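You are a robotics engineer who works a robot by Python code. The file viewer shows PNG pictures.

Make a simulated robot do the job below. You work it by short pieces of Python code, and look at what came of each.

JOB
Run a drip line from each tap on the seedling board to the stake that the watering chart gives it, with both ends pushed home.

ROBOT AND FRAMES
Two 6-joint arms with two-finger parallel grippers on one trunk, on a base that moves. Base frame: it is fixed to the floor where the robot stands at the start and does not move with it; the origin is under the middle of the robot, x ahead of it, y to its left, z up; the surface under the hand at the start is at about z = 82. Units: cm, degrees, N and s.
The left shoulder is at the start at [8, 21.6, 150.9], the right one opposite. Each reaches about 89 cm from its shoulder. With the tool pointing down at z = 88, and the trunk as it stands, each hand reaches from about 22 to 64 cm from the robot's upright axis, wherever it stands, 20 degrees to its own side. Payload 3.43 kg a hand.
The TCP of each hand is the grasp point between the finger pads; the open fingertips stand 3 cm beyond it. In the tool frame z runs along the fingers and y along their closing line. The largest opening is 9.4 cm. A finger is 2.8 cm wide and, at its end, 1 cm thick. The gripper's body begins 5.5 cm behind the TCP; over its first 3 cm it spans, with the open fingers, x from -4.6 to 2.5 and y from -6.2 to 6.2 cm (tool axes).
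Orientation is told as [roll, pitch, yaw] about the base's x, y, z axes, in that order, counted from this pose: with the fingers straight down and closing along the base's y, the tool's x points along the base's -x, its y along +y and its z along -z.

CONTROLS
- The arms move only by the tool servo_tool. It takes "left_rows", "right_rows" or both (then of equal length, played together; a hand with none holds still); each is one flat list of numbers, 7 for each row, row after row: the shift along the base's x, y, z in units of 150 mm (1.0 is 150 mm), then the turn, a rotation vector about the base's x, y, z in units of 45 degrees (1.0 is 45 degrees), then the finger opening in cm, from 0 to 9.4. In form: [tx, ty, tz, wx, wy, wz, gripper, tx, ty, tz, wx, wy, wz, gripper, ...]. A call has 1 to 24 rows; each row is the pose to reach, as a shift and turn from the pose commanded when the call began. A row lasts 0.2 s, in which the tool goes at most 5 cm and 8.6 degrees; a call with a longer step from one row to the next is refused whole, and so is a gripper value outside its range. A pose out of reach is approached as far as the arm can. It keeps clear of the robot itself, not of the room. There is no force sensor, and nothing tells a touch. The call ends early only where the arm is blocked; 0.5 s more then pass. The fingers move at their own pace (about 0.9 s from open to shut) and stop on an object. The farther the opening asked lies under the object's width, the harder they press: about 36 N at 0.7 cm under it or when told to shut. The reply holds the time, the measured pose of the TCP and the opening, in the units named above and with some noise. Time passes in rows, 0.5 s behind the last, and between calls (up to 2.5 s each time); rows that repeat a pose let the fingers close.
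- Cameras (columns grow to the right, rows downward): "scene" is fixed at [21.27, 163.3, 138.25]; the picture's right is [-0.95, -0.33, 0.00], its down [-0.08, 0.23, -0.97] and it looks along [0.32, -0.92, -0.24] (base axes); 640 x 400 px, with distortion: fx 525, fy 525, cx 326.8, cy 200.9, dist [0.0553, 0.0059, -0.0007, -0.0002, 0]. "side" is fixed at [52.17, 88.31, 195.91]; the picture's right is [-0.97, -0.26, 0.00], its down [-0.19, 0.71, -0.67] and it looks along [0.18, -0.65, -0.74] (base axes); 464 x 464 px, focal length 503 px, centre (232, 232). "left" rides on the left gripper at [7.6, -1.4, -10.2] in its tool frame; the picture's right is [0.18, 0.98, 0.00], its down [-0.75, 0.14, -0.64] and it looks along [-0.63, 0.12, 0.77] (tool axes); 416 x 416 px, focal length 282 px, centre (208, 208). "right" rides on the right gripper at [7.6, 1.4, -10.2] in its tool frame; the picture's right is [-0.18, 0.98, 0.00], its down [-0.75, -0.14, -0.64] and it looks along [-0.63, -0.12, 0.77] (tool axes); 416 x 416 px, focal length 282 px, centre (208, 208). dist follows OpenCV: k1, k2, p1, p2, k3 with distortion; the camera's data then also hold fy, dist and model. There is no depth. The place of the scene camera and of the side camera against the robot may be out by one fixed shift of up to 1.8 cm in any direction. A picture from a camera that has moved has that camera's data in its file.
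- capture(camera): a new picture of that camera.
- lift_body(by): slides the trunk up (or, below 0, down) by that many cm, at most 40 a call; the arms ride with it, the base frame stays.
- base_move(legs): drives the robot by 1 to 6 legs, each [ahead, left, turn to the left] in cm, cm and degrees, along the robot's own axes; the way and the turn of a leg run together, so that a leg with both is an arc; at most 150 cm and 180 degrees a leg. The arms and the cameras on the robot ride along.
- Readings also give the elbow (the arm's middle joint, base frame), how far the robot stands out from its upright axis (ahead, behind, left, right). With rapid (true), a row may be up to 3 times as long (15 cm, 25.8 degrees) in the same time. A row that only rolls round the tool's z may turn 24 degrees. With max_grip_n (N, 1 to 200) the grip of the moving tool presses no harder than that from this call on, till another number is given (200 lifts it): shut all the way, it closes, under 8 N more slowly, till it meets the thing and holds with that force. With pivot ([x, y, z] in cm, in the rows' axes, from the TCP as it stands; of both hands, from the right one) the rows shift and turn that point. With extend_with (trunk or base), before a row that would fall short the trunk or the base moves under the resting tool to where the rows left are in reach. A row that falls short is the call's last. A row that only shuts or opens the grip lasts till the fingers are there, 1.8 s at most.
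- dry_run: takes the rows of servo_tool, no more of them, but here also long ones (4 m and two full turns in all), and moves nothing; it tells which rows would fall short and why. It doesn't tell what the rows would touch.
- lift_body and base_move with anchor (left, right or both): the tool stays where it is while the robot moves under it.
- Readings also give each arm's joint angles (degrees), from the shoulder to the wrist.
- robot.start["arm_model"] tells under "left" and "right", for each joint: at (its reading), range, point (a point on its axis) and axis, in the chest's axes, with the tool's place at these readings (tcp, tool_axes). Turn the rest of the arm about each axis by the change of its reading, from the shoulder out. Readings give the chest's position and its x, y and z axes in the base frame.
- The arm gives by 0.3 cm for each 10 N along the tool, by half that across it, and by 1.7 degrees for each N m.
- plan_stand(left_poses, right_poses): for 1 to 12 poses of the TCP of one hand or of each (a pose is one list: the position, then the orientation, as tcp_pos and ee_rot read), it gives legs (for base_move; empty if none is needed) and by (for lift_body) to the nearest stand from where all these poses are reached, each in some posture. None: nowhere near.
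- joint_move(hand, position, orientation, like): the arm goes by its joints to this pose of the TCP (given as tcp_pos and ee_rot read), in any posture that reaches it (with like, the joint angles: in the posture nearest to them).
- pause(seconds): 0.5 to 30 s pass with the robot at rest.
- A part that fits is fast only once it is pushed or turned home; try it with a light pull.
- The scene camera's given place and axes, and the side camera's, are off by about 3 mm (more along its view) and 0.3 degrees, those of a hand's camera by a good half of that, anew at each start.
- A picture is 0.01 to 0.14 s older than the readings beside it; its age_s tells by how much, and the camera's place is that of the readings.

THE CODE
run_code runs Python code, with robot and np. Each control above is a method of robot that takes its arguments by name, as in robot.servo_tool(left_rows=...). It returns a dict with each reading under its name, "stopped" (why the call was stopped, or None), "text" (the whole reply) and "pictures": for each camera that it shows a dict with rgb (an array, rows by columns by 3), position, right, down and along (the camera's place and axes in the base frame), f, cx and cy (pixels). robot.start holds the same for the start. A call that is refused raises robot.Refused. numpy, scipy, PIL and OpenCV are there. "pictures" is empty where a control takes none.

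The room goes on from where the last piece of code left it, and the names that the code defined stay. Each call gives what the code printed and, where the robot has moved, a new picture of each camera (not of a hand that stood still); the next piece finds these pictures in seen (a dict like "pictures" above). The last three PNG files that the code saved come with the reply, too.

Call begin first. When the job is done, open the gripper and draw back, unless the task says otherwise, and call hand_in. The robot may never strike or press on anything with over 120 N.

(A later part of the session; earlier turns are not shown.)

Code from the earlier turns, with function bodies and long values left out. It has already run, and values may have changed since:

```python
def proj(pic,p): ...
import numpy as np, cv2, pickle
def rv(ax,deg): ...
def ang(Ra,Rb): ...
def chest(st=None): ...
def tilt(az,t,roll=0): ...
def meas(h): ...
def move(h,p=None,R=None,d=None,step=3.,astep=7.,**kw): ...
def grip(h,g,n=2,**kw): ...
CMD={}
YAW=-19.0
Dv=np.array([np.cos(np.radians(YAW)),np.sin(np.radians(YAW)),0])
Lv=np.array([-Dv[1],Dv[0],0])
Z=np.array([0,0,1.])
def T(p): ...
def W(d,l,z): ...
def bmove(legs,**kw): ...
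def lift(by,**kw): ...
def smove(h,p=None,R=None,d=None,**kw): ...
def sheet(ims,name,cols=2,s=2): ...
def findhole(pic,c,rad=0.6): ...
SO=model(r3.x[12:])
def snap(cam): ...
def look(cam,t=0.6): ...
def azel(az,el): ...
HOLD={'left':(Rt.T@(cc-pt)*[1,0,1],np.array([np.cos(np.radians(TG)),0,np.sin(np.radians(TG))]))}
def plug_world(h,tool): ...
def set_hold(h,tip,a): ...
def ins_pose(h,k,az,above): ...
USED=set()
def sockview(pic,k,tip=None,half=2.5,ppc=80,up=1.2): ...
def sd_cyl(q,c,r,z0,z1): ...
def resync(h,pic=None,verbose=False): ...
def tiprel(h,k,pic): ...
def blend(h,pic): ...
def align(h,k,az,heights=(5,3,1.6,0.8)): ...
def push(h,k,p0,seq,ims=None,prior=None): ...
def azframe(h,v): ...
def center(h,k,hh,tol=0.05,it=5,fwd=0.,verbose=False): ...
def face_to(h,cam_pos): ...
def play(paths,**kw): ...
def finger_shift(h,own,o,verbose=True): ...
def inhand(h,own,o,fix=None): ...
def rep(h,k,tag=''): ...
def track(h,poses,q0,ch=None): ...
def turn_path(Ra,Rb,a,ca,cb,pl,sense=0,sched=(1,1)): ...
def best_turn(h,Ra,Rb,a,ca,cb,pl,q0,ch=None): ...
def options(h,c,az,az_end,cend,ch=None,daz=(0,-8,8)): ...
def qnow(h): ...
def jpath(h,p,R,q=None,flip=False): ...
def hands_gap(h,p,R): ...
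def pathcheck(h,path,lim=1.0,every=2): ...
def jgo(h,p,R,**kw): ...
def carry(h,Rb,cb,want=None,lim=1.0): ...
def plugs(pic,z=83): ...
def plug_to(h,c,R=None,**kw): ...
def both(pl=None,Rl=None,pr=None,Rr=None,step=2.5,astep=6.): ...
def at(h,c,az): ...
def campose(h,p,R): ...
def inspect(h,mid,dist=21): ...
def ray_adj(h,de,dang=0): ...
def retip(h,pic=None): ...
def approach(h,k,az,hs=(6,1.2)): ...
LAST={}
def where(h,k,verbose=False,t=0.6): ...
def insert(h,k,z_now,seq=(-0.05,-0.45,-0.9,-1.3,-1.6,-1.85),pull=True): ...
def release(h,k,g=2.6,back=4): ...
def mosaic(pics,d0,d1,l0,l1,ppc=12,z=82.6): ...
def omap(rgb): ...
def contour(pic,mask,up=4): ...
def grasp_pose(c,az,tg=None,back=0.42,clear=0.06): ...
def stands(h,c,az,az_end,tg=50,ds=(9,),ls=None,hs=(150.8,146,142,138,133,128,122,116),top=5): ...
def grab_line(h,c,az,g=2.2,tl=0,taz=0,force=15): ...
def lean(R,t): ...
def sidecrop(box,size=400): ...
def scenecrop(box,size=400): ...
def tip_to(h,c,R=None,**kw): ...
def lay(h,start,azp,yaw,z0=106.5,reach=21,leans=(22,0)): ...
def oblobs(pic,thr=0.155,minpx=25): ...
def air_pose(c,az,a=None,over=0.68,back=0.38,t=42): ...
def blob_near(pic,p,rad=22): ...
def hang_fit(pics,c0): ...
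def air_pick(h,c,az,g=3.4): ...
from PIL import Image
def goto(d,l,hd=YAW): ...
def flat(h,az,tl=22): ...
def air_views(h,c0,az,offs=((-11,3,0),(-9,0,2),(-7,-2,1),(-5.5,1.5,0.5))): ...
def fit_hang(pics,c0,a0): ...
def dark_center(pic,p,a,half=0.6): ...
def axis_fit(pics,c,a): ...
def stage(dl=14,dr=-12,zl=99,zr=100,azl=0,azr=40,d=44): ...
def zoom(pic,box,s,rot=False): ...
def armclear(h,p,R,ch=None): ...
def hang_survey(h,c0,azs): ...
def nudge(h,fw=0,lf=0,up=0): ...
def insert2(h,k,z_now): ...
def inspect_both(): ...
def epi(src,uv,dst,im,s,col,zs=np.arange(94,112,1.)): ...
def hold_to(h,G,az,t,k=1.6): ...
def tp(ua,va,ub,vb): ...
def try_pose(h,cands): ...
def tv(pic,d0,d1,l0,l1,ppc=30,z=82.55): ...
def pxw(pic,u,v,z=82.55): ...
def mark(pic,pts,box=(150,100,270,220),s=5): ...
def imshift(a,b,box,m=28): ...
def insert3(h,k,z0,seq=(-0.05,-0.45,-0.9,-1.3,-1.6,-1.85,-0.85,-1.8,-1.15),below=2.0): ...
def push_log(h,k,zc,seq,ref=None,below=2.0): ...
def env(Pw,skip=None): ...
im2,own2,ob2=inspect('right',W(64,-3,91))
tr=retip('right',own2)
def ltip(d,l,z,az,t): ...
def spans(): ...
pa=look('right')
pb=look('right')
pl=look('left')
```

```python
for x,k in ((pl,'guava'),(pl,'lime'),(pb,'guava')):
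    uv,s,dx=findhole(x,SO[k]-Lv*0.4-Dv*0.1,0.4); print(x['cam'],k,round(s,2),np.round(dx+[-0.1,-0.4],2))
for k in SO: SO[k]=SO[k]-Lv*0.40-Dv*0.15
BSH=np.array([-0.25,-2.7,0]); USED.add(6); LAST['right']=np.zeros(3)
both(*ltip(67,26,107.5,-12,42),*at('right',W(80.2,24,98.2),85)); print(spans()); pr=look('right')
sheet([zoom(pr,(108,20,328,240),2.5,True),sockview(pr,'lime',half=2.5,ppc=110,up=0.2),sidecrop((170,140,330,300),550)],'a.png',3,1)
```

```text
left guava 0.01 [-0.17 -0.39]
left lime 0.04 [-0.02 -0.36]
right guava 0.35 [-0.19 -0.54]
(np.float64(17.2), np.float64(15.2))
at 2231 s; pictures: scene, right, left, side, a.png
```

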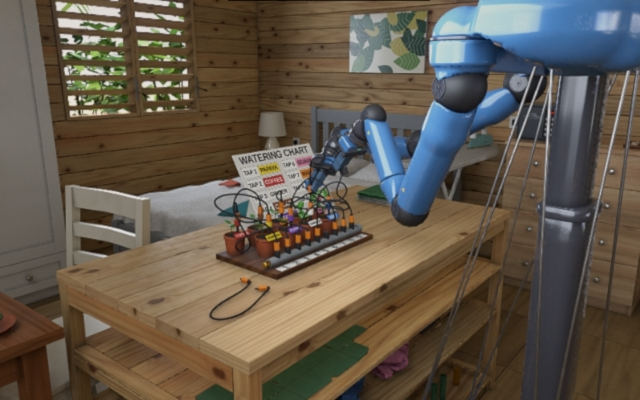

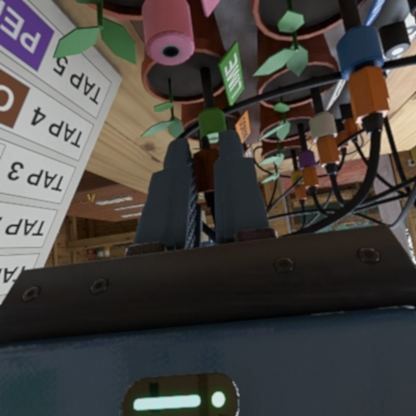

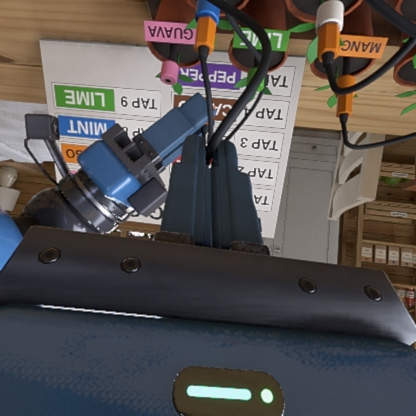

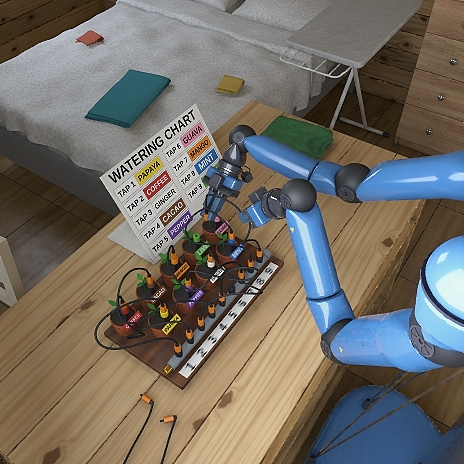

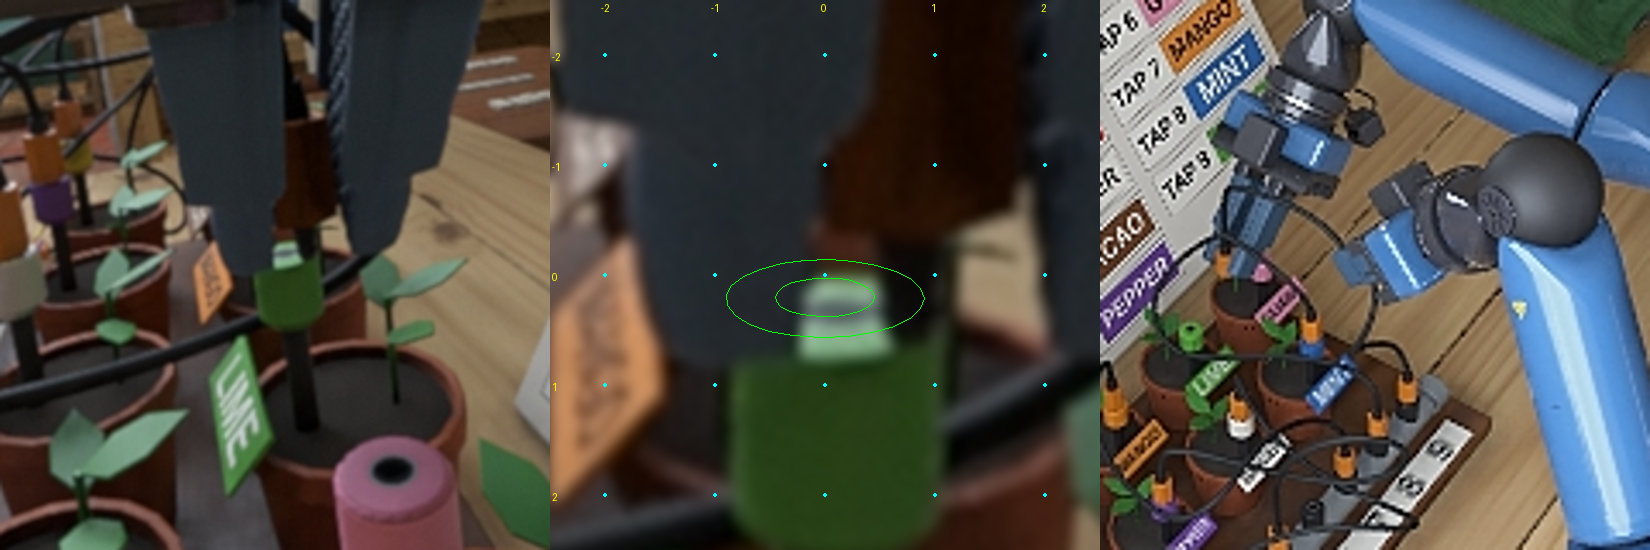

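```python
import inspect as _I
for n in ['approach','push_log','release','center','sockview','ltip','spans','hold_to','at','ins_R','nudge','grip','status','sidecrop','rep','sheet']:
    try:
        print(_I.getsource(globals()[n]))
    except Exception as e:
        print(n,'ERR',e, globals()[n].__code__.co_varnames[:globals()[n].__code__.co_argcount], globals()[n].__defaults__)
print(USED)
print({k:np.round(T(v),2).tolist() for k,v in SO.items()})
print(HOLD)
```

```text
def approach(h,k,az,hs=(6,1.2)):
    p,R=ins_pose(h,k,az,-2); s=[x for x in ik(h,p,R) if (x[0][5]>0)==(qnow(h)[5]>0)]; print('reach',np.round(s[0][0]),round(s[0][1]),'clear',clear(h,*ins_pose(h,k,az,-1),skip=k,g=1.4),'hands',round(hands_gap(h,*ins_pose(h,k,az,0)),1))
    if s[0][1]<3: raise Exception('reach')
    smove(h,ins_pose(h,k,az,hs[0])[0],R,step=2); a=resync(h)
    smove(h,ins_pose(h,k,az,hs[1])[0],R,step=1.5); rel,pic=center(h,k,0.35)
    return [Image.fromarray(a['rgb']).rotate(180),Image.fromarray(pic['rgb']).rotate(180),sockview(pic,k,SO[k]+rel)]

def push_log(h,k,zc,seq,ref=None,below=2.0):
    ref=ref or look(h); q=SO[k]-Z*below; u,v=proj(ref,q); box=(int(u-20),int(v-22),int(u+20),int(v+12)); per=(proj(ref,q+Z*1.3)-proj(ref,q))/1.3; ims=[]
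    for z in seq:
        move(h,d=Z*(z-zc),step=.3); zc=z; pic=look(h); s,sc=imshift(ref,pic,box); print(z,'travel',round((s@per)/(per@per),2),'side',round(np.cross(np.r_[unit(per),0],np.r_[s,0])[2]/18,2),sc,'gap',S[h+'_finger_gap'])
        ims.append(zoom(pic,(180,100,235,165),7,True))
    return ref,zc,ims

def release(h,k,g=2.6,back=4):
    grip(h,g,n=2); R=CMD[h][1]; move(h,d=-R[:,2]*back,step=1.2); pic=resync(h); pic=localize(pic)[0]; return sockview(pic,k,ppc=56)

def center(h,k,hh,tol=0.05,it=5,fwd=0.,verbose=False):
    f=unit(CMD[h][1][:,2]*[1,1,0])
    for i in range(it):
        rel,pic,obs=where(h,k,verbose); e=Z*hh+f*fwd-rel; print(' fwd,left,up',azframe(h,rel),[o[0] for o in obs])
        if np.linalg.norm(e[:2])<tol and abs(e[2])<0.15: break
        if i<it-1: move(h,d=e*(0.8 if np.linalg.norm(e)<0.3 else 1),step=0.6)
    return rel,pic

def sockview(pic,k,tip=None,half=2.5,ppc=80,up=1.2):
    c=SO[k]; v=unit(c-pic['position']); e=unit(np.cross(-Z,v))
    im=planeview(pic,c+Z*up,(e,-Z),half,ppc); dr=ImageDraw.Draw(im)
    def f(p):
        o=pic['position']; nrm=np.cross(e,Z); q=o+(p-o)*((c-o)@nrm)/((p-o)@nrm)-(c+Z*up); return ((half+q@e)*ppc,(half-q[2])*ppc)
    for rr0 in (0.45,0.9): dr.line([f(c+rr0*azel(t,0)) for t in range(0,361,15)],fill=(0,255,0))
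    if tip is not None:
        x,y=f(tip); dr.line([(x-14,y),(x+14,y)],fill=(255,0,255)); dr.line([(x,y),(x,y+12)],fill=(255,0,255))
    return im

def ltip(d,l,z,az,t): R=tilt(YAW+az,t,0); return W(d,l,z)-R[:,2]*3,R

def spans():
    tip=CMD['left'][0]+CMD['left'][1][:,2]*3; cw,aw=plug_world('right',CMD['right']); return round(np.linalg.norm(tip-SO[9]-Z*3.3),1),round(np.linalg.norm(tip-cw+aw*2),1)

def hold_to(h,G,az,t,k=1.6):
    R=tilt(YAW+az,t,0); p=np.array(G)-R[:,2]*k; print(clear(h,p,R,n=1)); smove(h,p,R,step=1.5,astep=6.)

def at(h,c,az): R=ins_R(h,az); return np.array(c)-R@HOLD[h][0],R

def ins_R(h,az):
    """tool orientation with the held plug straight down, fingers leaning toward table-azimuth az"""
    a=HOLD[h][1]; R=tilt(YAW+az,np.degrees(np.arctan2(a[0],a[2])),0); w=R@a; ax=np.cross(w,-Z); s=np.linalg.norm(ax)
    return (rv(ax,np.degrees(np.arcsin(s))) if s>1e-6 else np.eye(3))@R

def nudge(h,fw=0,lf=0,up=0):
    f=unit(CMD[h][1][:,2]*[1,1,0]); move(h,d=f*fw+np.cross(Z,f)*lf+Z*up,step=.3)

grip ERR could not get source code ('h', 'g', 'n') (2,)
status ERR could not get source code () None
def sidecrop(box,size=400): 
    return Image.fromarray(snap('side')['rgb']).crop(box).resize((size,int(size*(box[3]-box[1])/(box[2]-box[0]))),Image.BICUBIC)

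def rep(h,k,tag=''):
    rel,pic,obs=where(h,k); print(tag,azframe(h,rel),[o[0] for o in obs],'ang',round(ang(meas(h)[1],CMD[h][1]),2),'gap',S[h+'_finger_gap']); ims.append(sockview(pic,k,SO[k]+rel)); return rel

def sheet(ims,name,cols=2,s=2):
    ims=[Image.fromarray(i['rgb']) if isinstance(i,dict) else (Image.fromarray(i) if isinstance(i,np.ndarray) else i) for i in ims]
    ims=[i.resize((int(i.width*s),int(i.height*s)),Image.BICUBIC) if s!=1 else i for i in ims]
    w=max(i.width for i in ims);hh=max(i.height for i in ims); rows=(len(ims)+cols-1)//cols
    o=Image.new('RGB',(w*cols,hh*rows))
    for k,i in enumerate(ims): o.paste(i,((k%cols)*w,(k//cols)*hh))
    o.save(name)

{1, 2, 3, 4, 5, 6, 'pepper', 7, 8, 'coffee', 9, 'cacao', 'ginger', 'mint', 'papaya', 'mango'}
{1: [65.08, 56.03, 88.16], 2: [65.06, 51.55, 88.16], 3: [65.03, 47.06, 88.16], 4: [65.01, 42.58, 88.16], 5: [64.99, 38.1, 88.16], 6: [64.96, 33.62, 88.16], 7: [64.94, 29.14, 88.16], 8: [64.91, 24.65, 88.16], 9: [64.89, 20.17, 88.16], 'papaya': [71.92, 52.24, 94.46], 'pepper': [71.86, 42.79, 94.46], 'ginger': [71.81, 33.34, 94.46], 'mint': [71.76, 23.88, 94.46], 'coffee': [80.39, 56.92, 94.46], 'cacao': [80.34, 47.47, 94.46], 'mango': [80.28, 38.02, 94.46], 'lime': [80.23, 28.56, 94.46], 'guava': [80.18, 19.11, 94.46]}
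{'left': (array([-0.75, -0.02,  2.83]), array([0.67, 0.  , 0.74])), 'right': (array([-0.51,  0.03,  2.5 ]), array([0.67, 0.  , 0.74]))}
at 2231 s; pictures: none, as the robot has not moved
```

```python
sheet([snap('side'),snap('scene'),Image.fromarray(look('right')['rgb']).rotate(180),Image.fromarray(look('left')['rgb']).rotate(180)],'a.png',2,1.6)
```

```text
at 2232 s; pictures: scene, side
```

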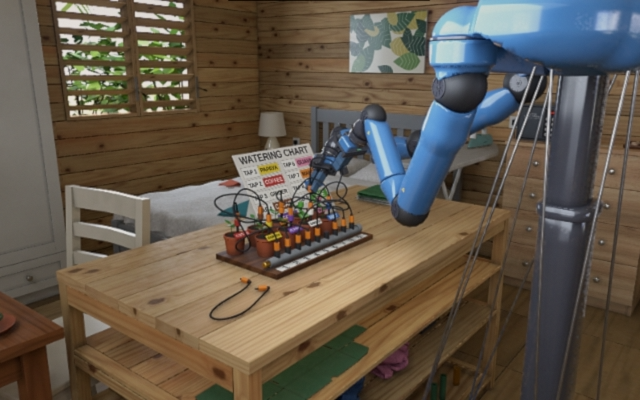

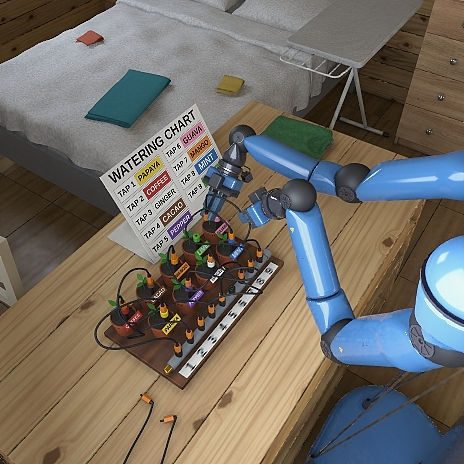

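```python
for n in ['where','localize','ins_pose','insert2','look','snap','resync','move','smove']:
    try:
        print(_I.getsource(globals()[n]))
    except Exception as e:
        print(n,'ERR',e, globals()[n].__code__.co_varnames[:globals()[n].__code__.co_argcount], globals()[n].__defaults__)
pr_=look('right'); pl_=look('left')
sheet([Image.fromarray(pr_['rgb']).rotate(180),Image.fromarray(pl_['rgb']).rotate(180)],'a.png',2,1.8)
```

```text
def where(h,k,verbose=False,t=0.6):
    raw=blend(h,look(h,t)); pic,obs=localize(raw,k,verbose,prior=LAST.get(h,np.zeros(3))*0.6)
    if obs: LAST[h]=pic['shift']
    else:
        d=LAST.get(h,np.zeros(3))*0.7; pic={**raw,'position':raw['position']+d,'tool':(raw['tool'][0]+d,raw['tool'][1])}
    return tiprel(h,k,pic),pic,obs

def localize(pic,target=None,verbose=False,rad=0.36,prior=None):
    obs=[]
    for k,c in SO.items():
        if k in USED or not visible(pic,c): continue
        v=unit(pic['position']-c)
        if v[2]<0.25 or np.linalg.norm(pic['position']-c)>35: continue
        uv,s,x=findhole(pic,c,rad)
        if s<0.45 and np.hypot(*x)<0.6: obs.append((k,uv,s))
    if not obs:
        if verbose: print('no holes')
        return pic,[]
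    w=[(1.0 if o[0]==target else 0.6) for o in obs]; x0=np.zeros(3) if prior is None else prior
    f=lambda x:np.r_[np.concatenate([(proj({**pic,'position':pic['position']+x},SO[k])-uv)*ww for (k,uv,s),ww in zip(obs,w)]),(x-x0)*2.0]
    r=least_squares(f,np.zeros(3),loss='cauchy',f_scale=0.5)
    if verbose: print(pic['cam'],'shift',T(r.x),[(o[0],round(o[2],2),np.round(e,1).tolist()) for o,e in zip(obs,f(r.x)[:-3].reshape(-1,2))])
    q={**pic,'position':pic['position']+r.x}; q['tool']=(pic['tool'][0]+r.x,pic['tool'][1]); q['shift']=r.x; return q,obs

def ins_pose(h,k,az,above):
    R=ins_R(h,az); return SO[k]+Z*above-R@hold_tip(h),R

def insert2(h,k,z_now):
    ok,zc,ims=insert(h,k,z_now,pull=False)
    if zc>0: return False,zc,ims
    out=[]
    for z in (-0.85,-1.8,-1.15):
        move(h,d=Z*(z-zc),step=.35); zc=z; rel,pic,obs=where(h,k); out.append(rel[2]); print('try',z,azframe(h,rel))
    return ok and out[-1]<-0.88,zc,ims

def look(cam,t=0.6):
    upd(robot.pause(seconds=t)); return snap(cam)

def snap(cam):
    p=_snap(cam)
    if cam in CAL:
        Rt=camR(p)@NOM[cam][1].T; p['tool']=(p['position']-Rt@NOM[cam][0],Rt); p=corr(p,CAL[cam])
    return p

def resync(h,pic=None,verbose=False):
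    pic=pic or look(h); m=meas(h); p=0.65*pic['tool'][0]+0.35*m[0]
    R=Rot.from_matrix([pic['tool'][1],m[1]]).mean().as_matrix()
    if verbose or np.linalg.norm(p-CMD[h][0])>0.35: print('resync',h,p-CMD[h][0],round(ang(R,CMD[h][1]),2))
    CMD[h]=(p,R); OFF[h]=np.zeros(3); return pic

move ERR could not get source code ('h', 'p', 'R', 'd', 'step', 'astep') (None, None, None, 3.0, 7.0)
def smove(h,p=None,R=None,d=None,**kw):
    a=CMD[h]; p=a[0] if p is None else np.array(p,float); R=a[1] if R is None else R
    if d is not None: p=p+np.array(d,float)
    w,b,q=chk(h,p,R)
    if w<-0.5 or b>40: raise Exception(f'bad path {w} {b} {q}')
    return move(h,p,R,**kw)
at 2234 s; pictures: scene, side, a.png
```

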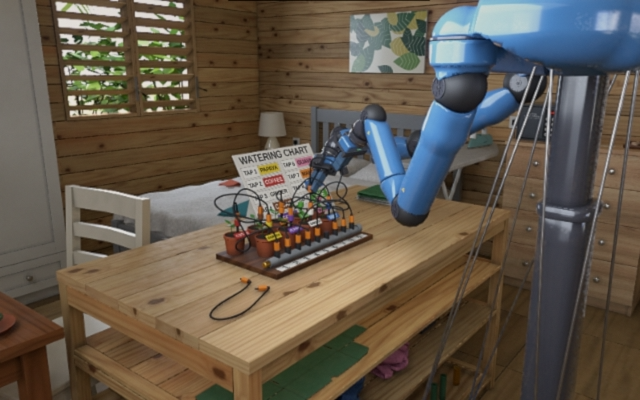

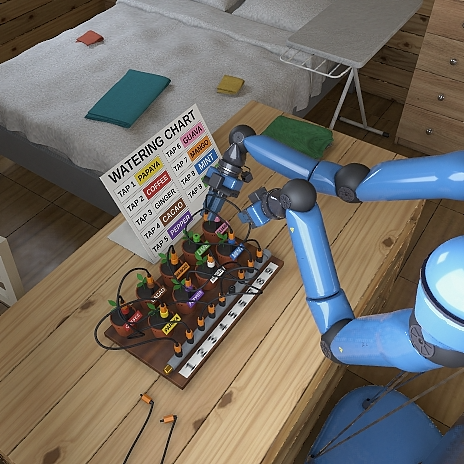

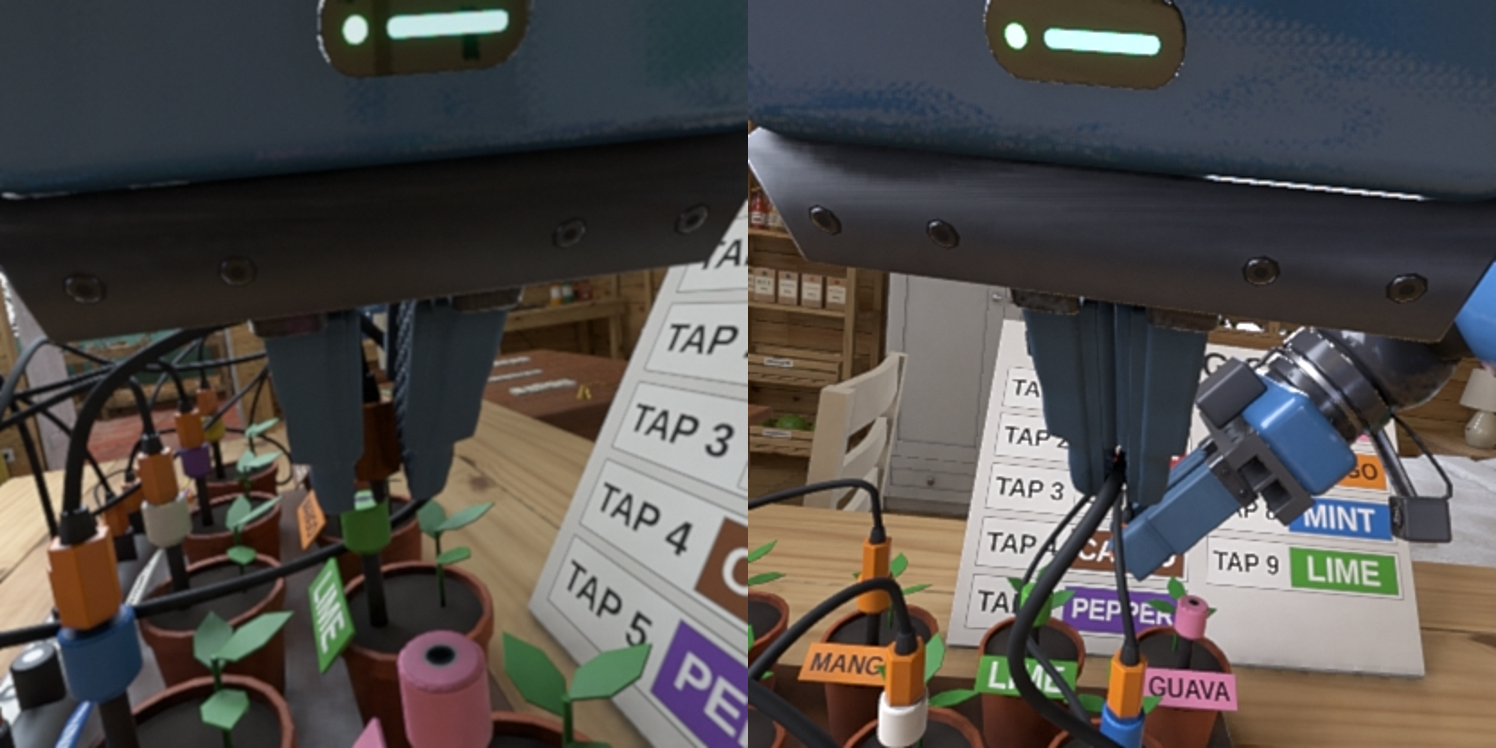

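```python
h='right'; k='lime'
p,R=ins_pose(h,k,85,1.6); print(T(p),T(CMD[h][0]),ang(R,CMD[h][1]))
smove(h,p,R,step=1.0); print(spans())
ims=[]; rel=rep(h,k,'1.6')
smove(h,ins_pose(h,k,85,1.0)[0],R,step=.6); rel=rep(h,k,'1.0'); pic=look(h)
ims.append(zoom(pic,(170,90,250,170),5,True))
sheet(ims,'a.png',3,1)
```

```text
[80.09 26.52 99.62] [80.05 21.96 99.72] 3.306008778864814e-15
(np.float64(17.2), np.float64(15.4))
1.6 [-0.1  -0.01  1.65] ['lime'] ang 0.32 gap 1.43
1.0 [-0.01  0.1   1.14] ['lime'] ang 0.15 gap 1.43
at 2237 s; pictures: scene, right, side, a.png
```

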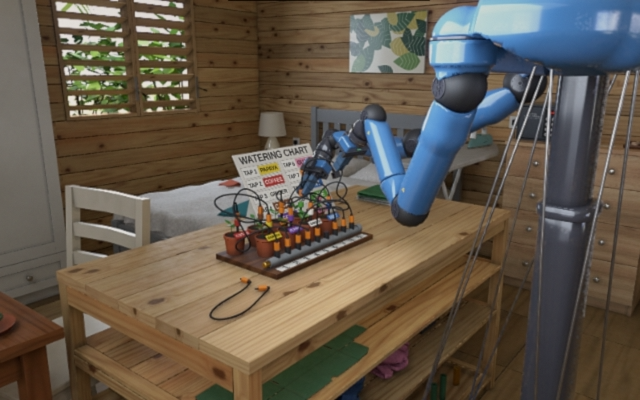

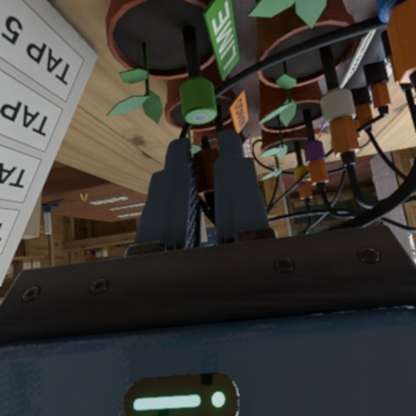

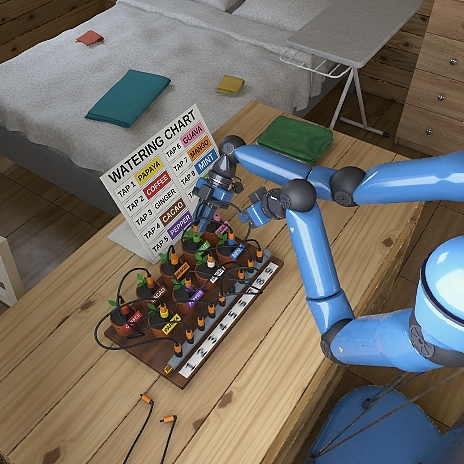

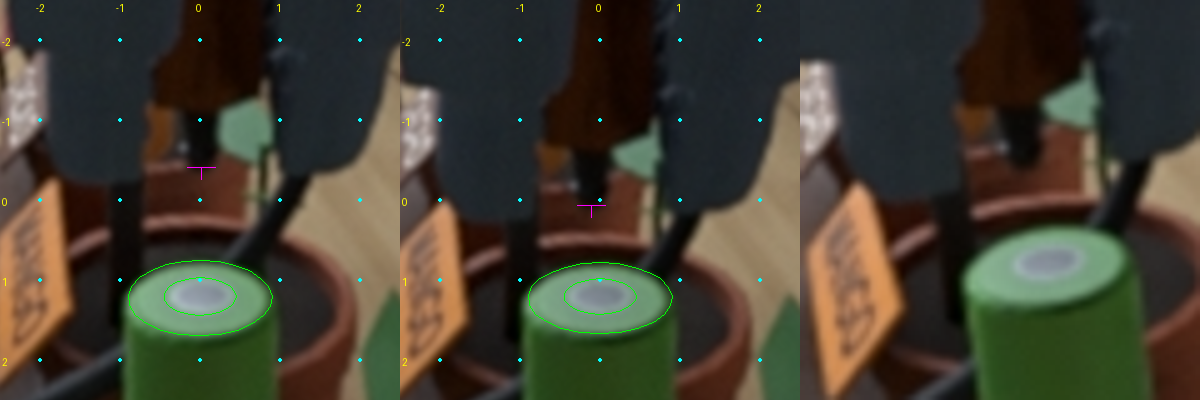

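```python
rel,pic=center(h,k,0.35)
i0=sockview(pic,k,SO[k]+rel)
print(azframe(h,rel))
ref,zc,ims=push_log(h,k,float(rel[2]),(-0.05,-0.45,-0.85))
sheet([i0]+ims,'a.png',4,1)
```

```text
fwd,left,up [-0.01  0.11  1.14] ['lime']
 fwd,left,up [ 0.02 -0.06  0.24] []
 fwd,left,up [-0.04 -0.01  0.26] []
[-0.04 -0.01  0.26]
-0.05 travel 0.14 side 0.06 0.99 gap 1.4
-0.45 travel 0.34 side -0.01 0.97 gap 1.4
-0.85 travel 0.46 side -0.03 0.94 gap 1.4
at 2245 s; pictures: scene, right, side, a.png
```

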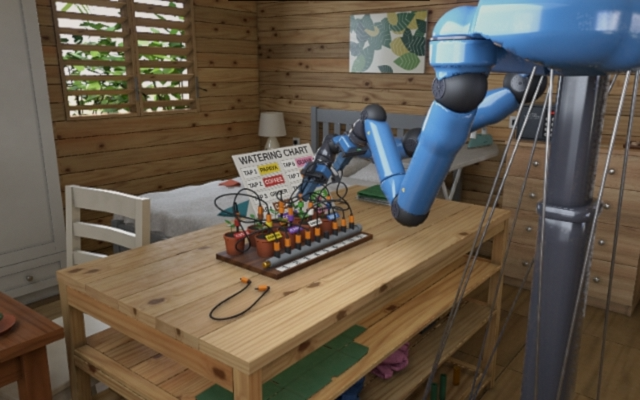

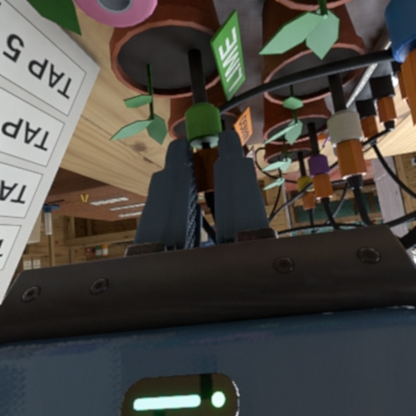

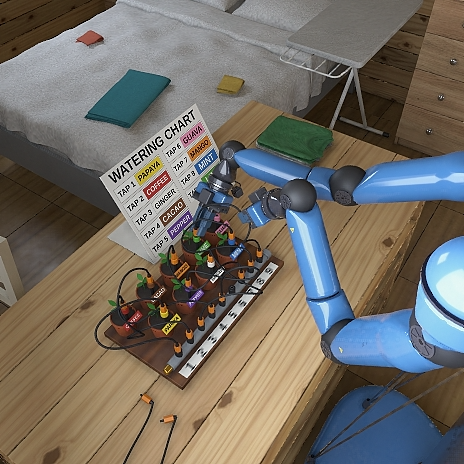

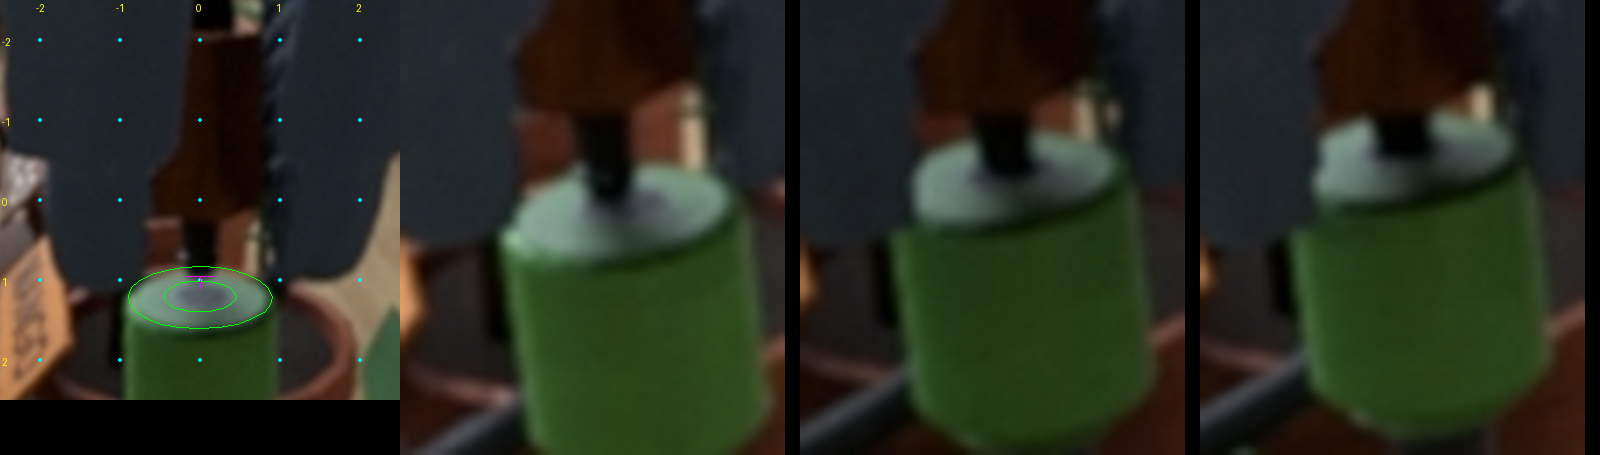

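```python
ref,zc,ims2=push_log(h,k,zc,(-1.25,-1.55),ref=ref)
sheet(ims[1:]+ims2,'a.png',4,1)
```

```text
-1.25 travel 0.55 side -0.03 0.92 gap 1.4
-1.55 travel 0.78 side -0.04 0.89 gap 1.4
at 2247 s; pictures: scene, right, side, a.png
```

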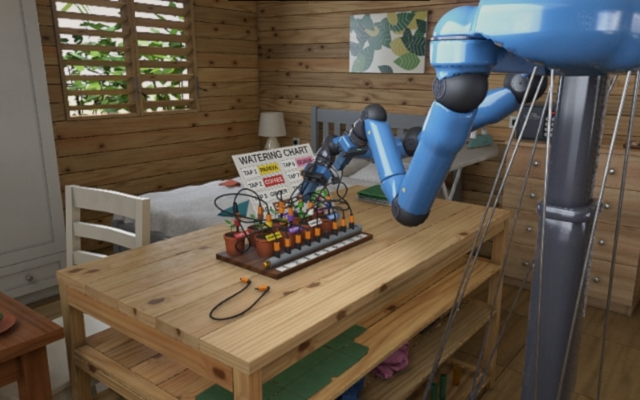

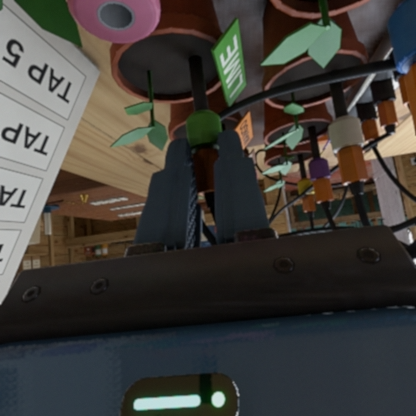

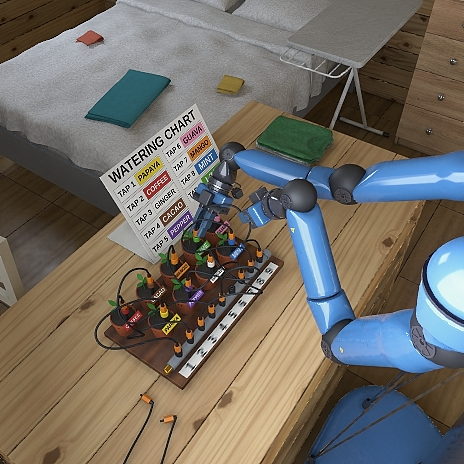

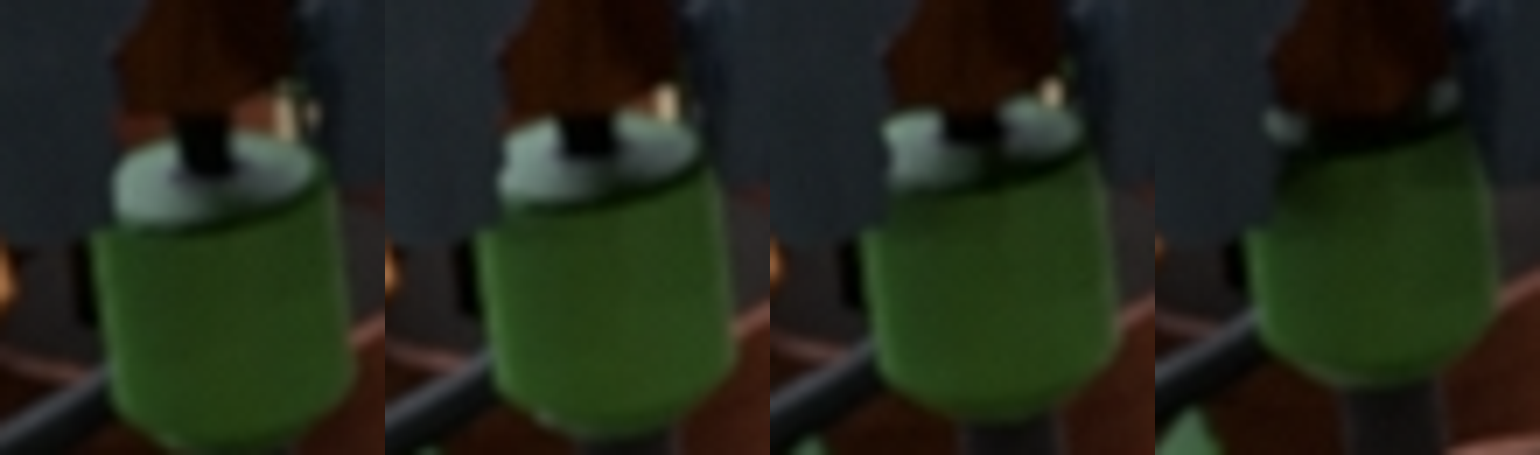

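```python
a=look('left'); u,v=proj(a,SO['lime']); print(u,v)
z1=zoom(a,(int(u-25),int(v-25),int(u+25),int(v+25)),9,True)
ref,zc,ims3=push_log(h,k,zc,(-1.0,),ref=ref)
a=look('left'); z2=zoom(a,(int(u-25),int(v-25),int(u+25),int(v+25)),9,True)
print(T(meas(h)[0]-CMD[h][0]))
sheet([z1,z2]+ims3,'a.png',3,1)
```

```text
254.29639393725225 87.67692650570393
-1.0 travel 0.82 side -0.02 0.91 gap 1.4
[0.07 0.07 0.12]
at 2250 s; pictures: scene, side, a.png
```

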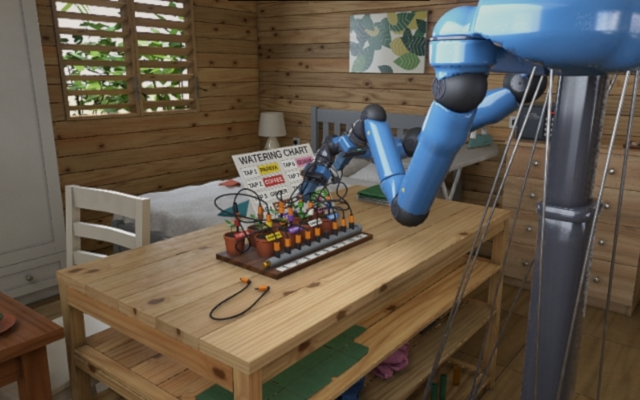

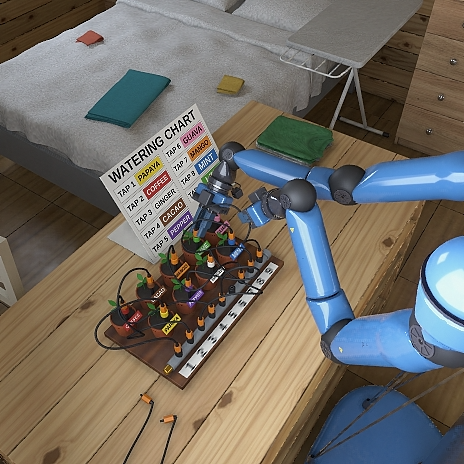

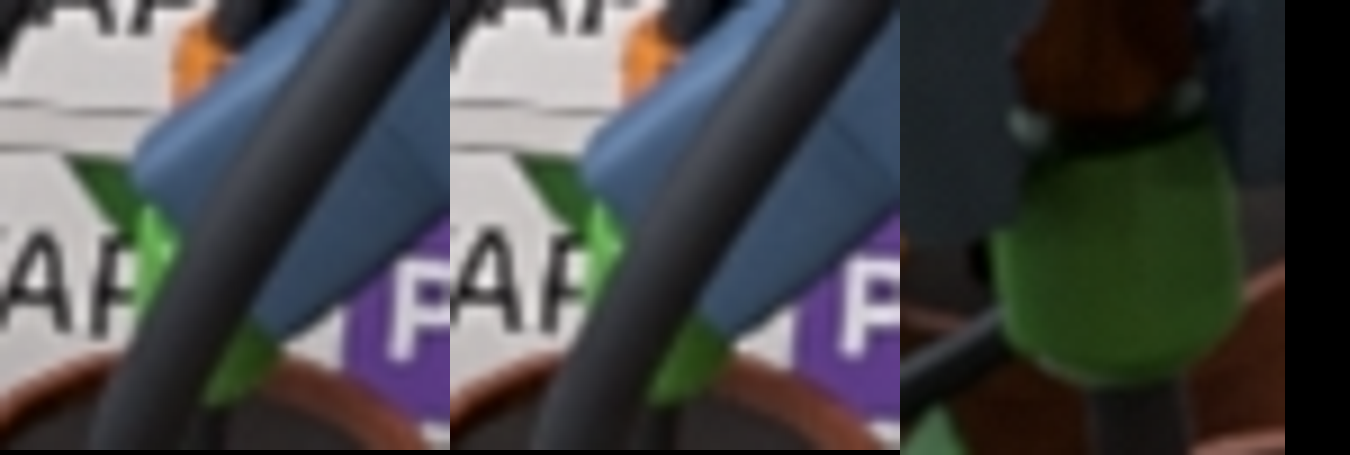

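```python
move(h,d=Z*0.12,step=.3); zc=-0.88
grip(h,1.9,n=2); pic=look(h); i1=zoom(pic,(180,100,235,165),7,True)
nudge(h,fw=-0.2,up=0.75); pic=look(h); i2=zoom(pic,(180,100,235,165),7,True)
gap=grip(h,0,n=4); pic=look(h); i3=zoom(pic,(180,100,235,165),7,True); print(gap)
ref,zc,ims=push_log(h,k,0.,(-0.5,-0.85,-1.05),below=1.2)
sheet([i1,i2,i3]+ims,'a.png',3,1)
```

```text
1.43
-0.5 travel -0.01 side -0.0 0.99 gap 1.44
-0.85 travel 0.1 side 0.01 0.96 gap 1.44
-1.05 travel 0.1 side 0.01 0.96 gap 1.44
at 2260 s; pictures: scene, right, side, a.png
```

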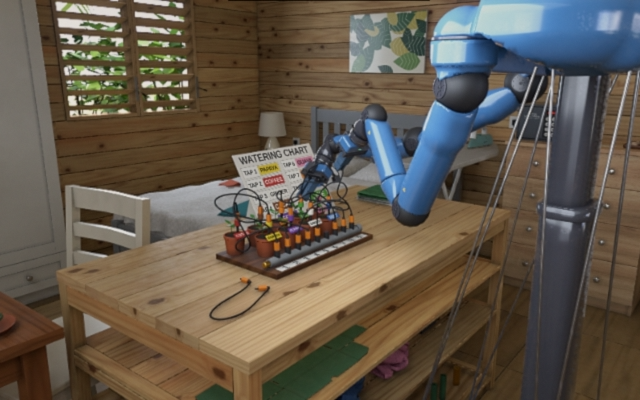

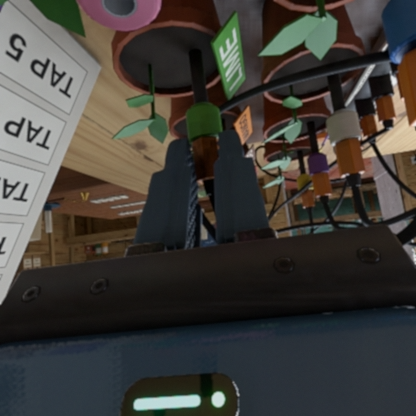

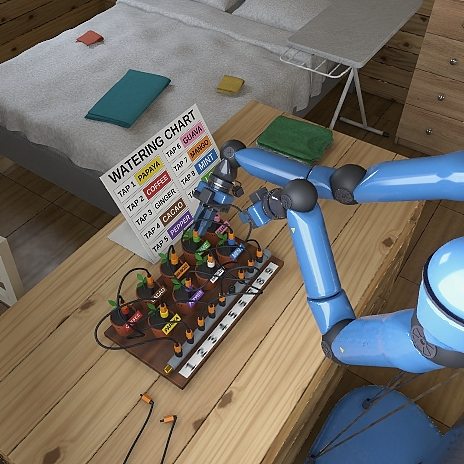

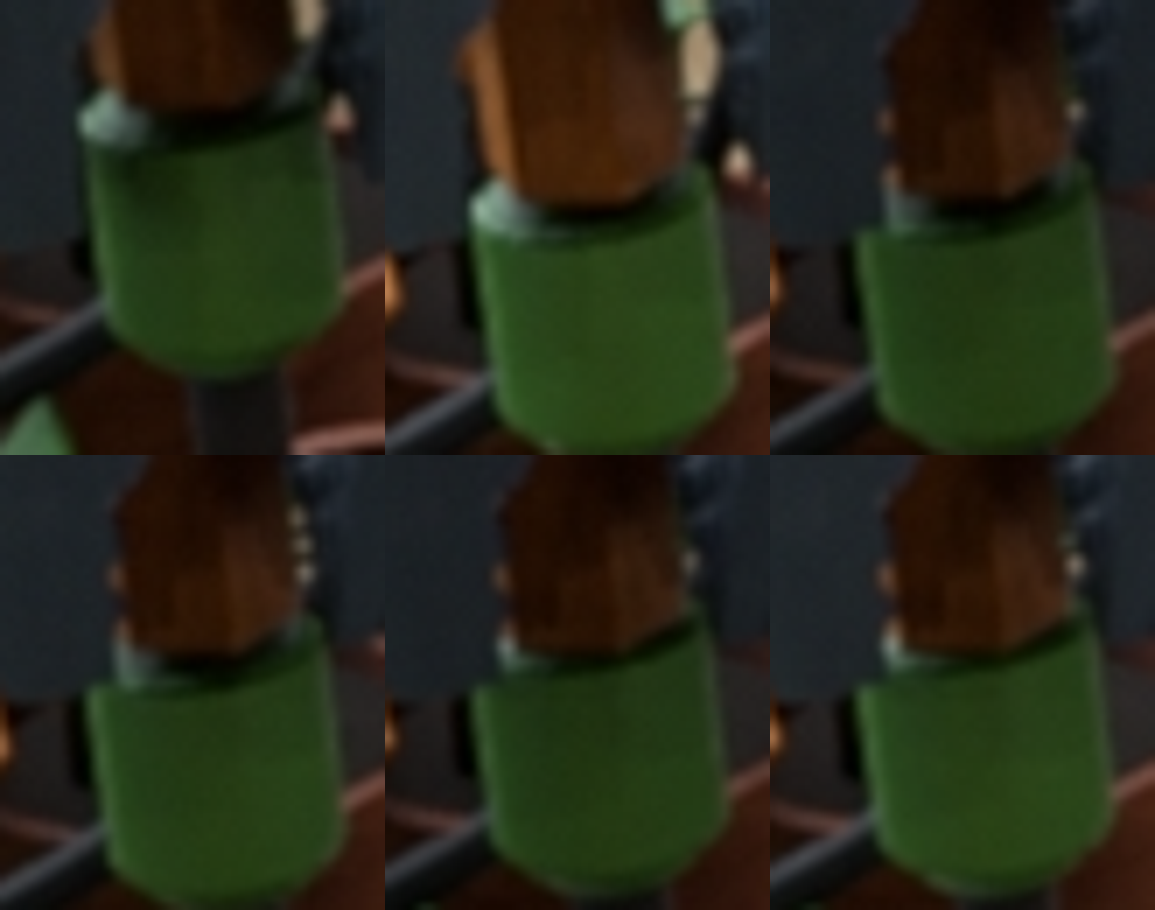

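```python
ref,zc,ims=push_log(h,k,zc,(-0.4,0.08,-1.0,-0.2),ref=ref,below=1.2)
sheet(ims,'a.png',4,1)
```

```text
-0.4 travel 0.11 side 0.01 0.97 gap 1.44
0.08 travel 0.14 side 0.02 0.97 gap 1.44
-1.0 travel 0.09 side 0.01 0.96 gap 1.44
-0.2 travel 0.13 side 0.02 0.97 gap 1.44
at 2265 s; pictures: scene, side, a.png
```

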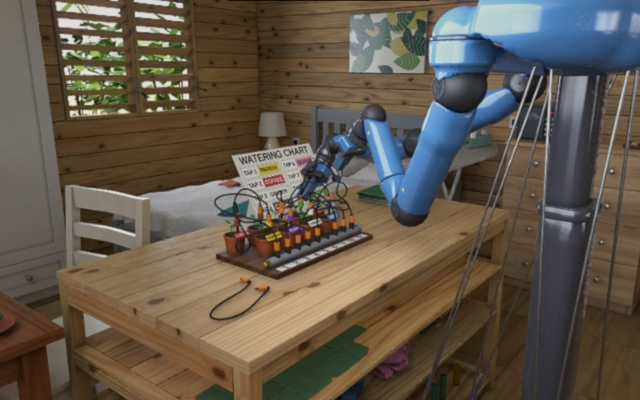

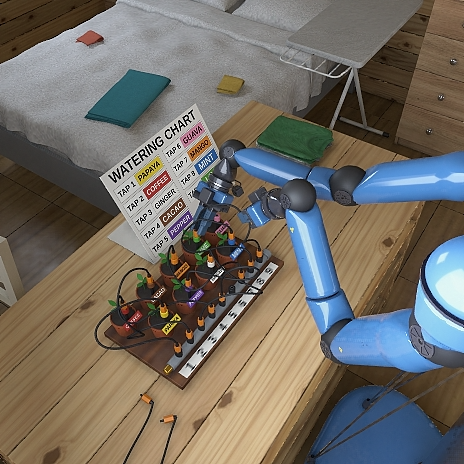

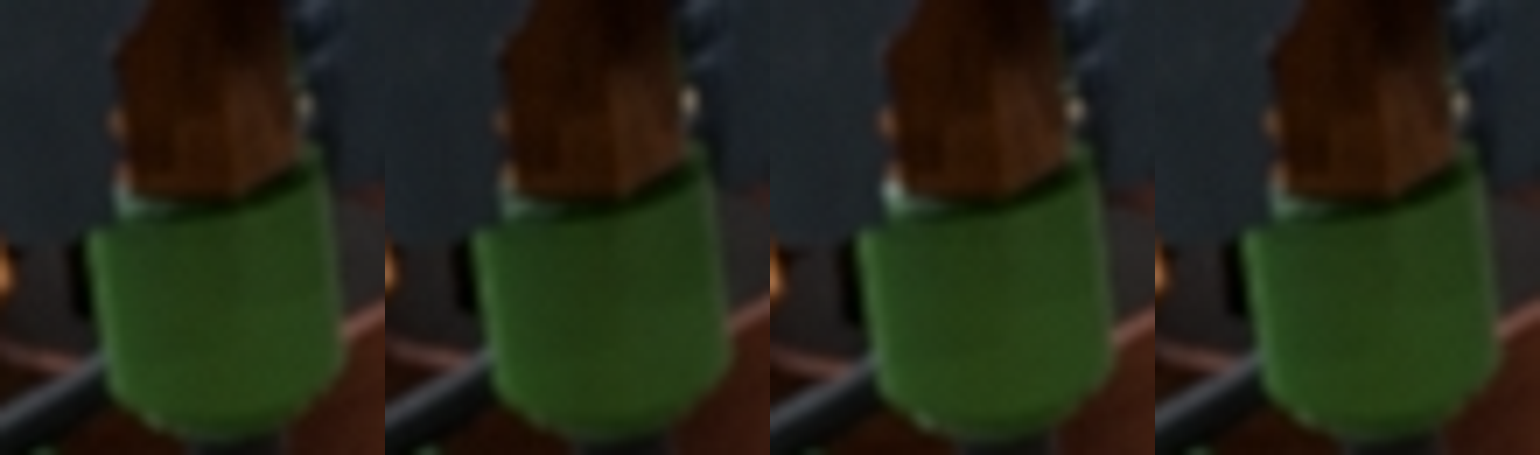

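```python
USED.add('lime')
grip(h,2.6,n=2); R=CMD[h][1]; move(h,d=-R[:,2]*3,step=1.0); pic=resync(h); a=look('left')
sheet([Image.fromarray(pic['rgb']).rotate(180).crop((58,130,358,416)).resize((600,572),Image.BICUBIC),Image.fromarray(a['rgb']).rotate(180).crop((116,130,416,416)).resize((600,572),Image.BICUBIC),sidecrop((170,130,310,270),572)],'a.png',3,1)
```

```text
at 2269 s; pictures: scene, right, side, a.png
```

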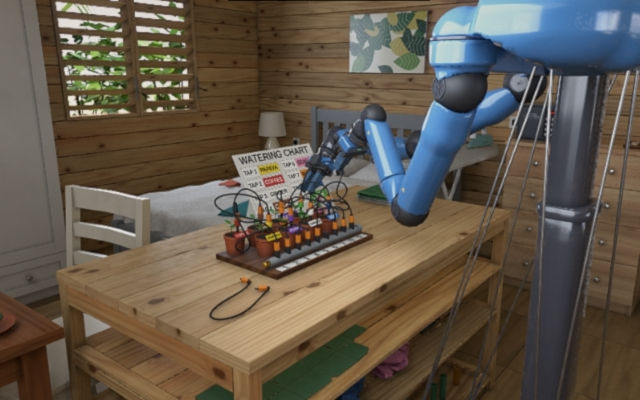

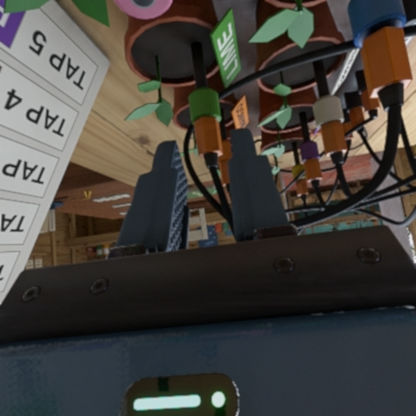

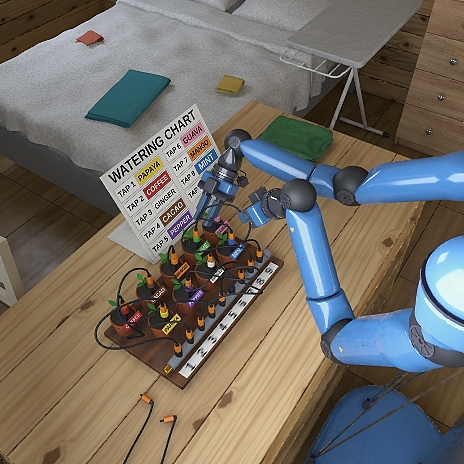

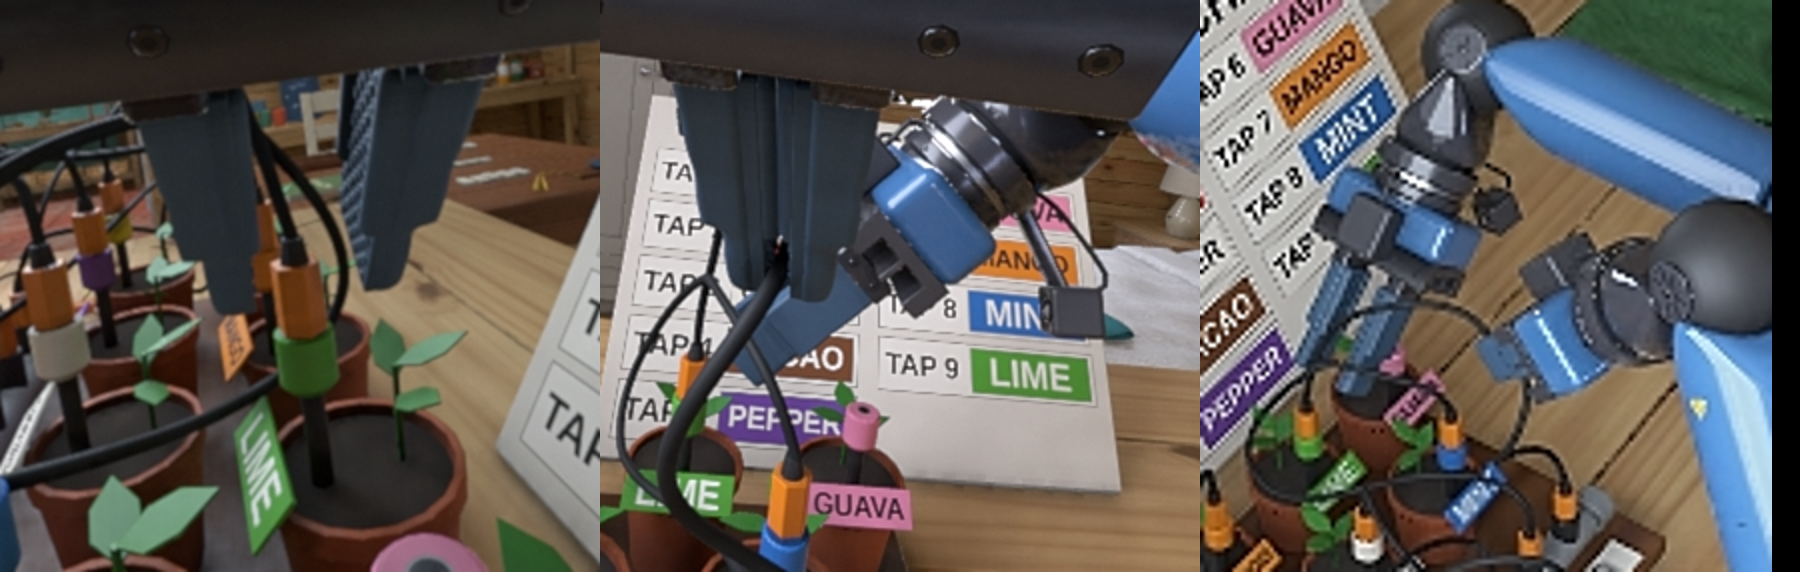

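```python
f=azel(YAW+88,0); ims=[]
for i in range(2):
    smove(h,d=-f*2.5,step=1.0); a=look('left')
    ims+=[Image.fromarray(a['rgb']).rotate(180).crop((116,130,416,416)).resize((500,477),Image.BICUBIC),sidecrop((170,130,310,270),477)]
sheet(ims,'a.png',2,1); print(T(CMD[h][0]))
```

```text
[79.79 19.17 99.82]
at 2273 s; pictures: scene, right, side, a.png
```

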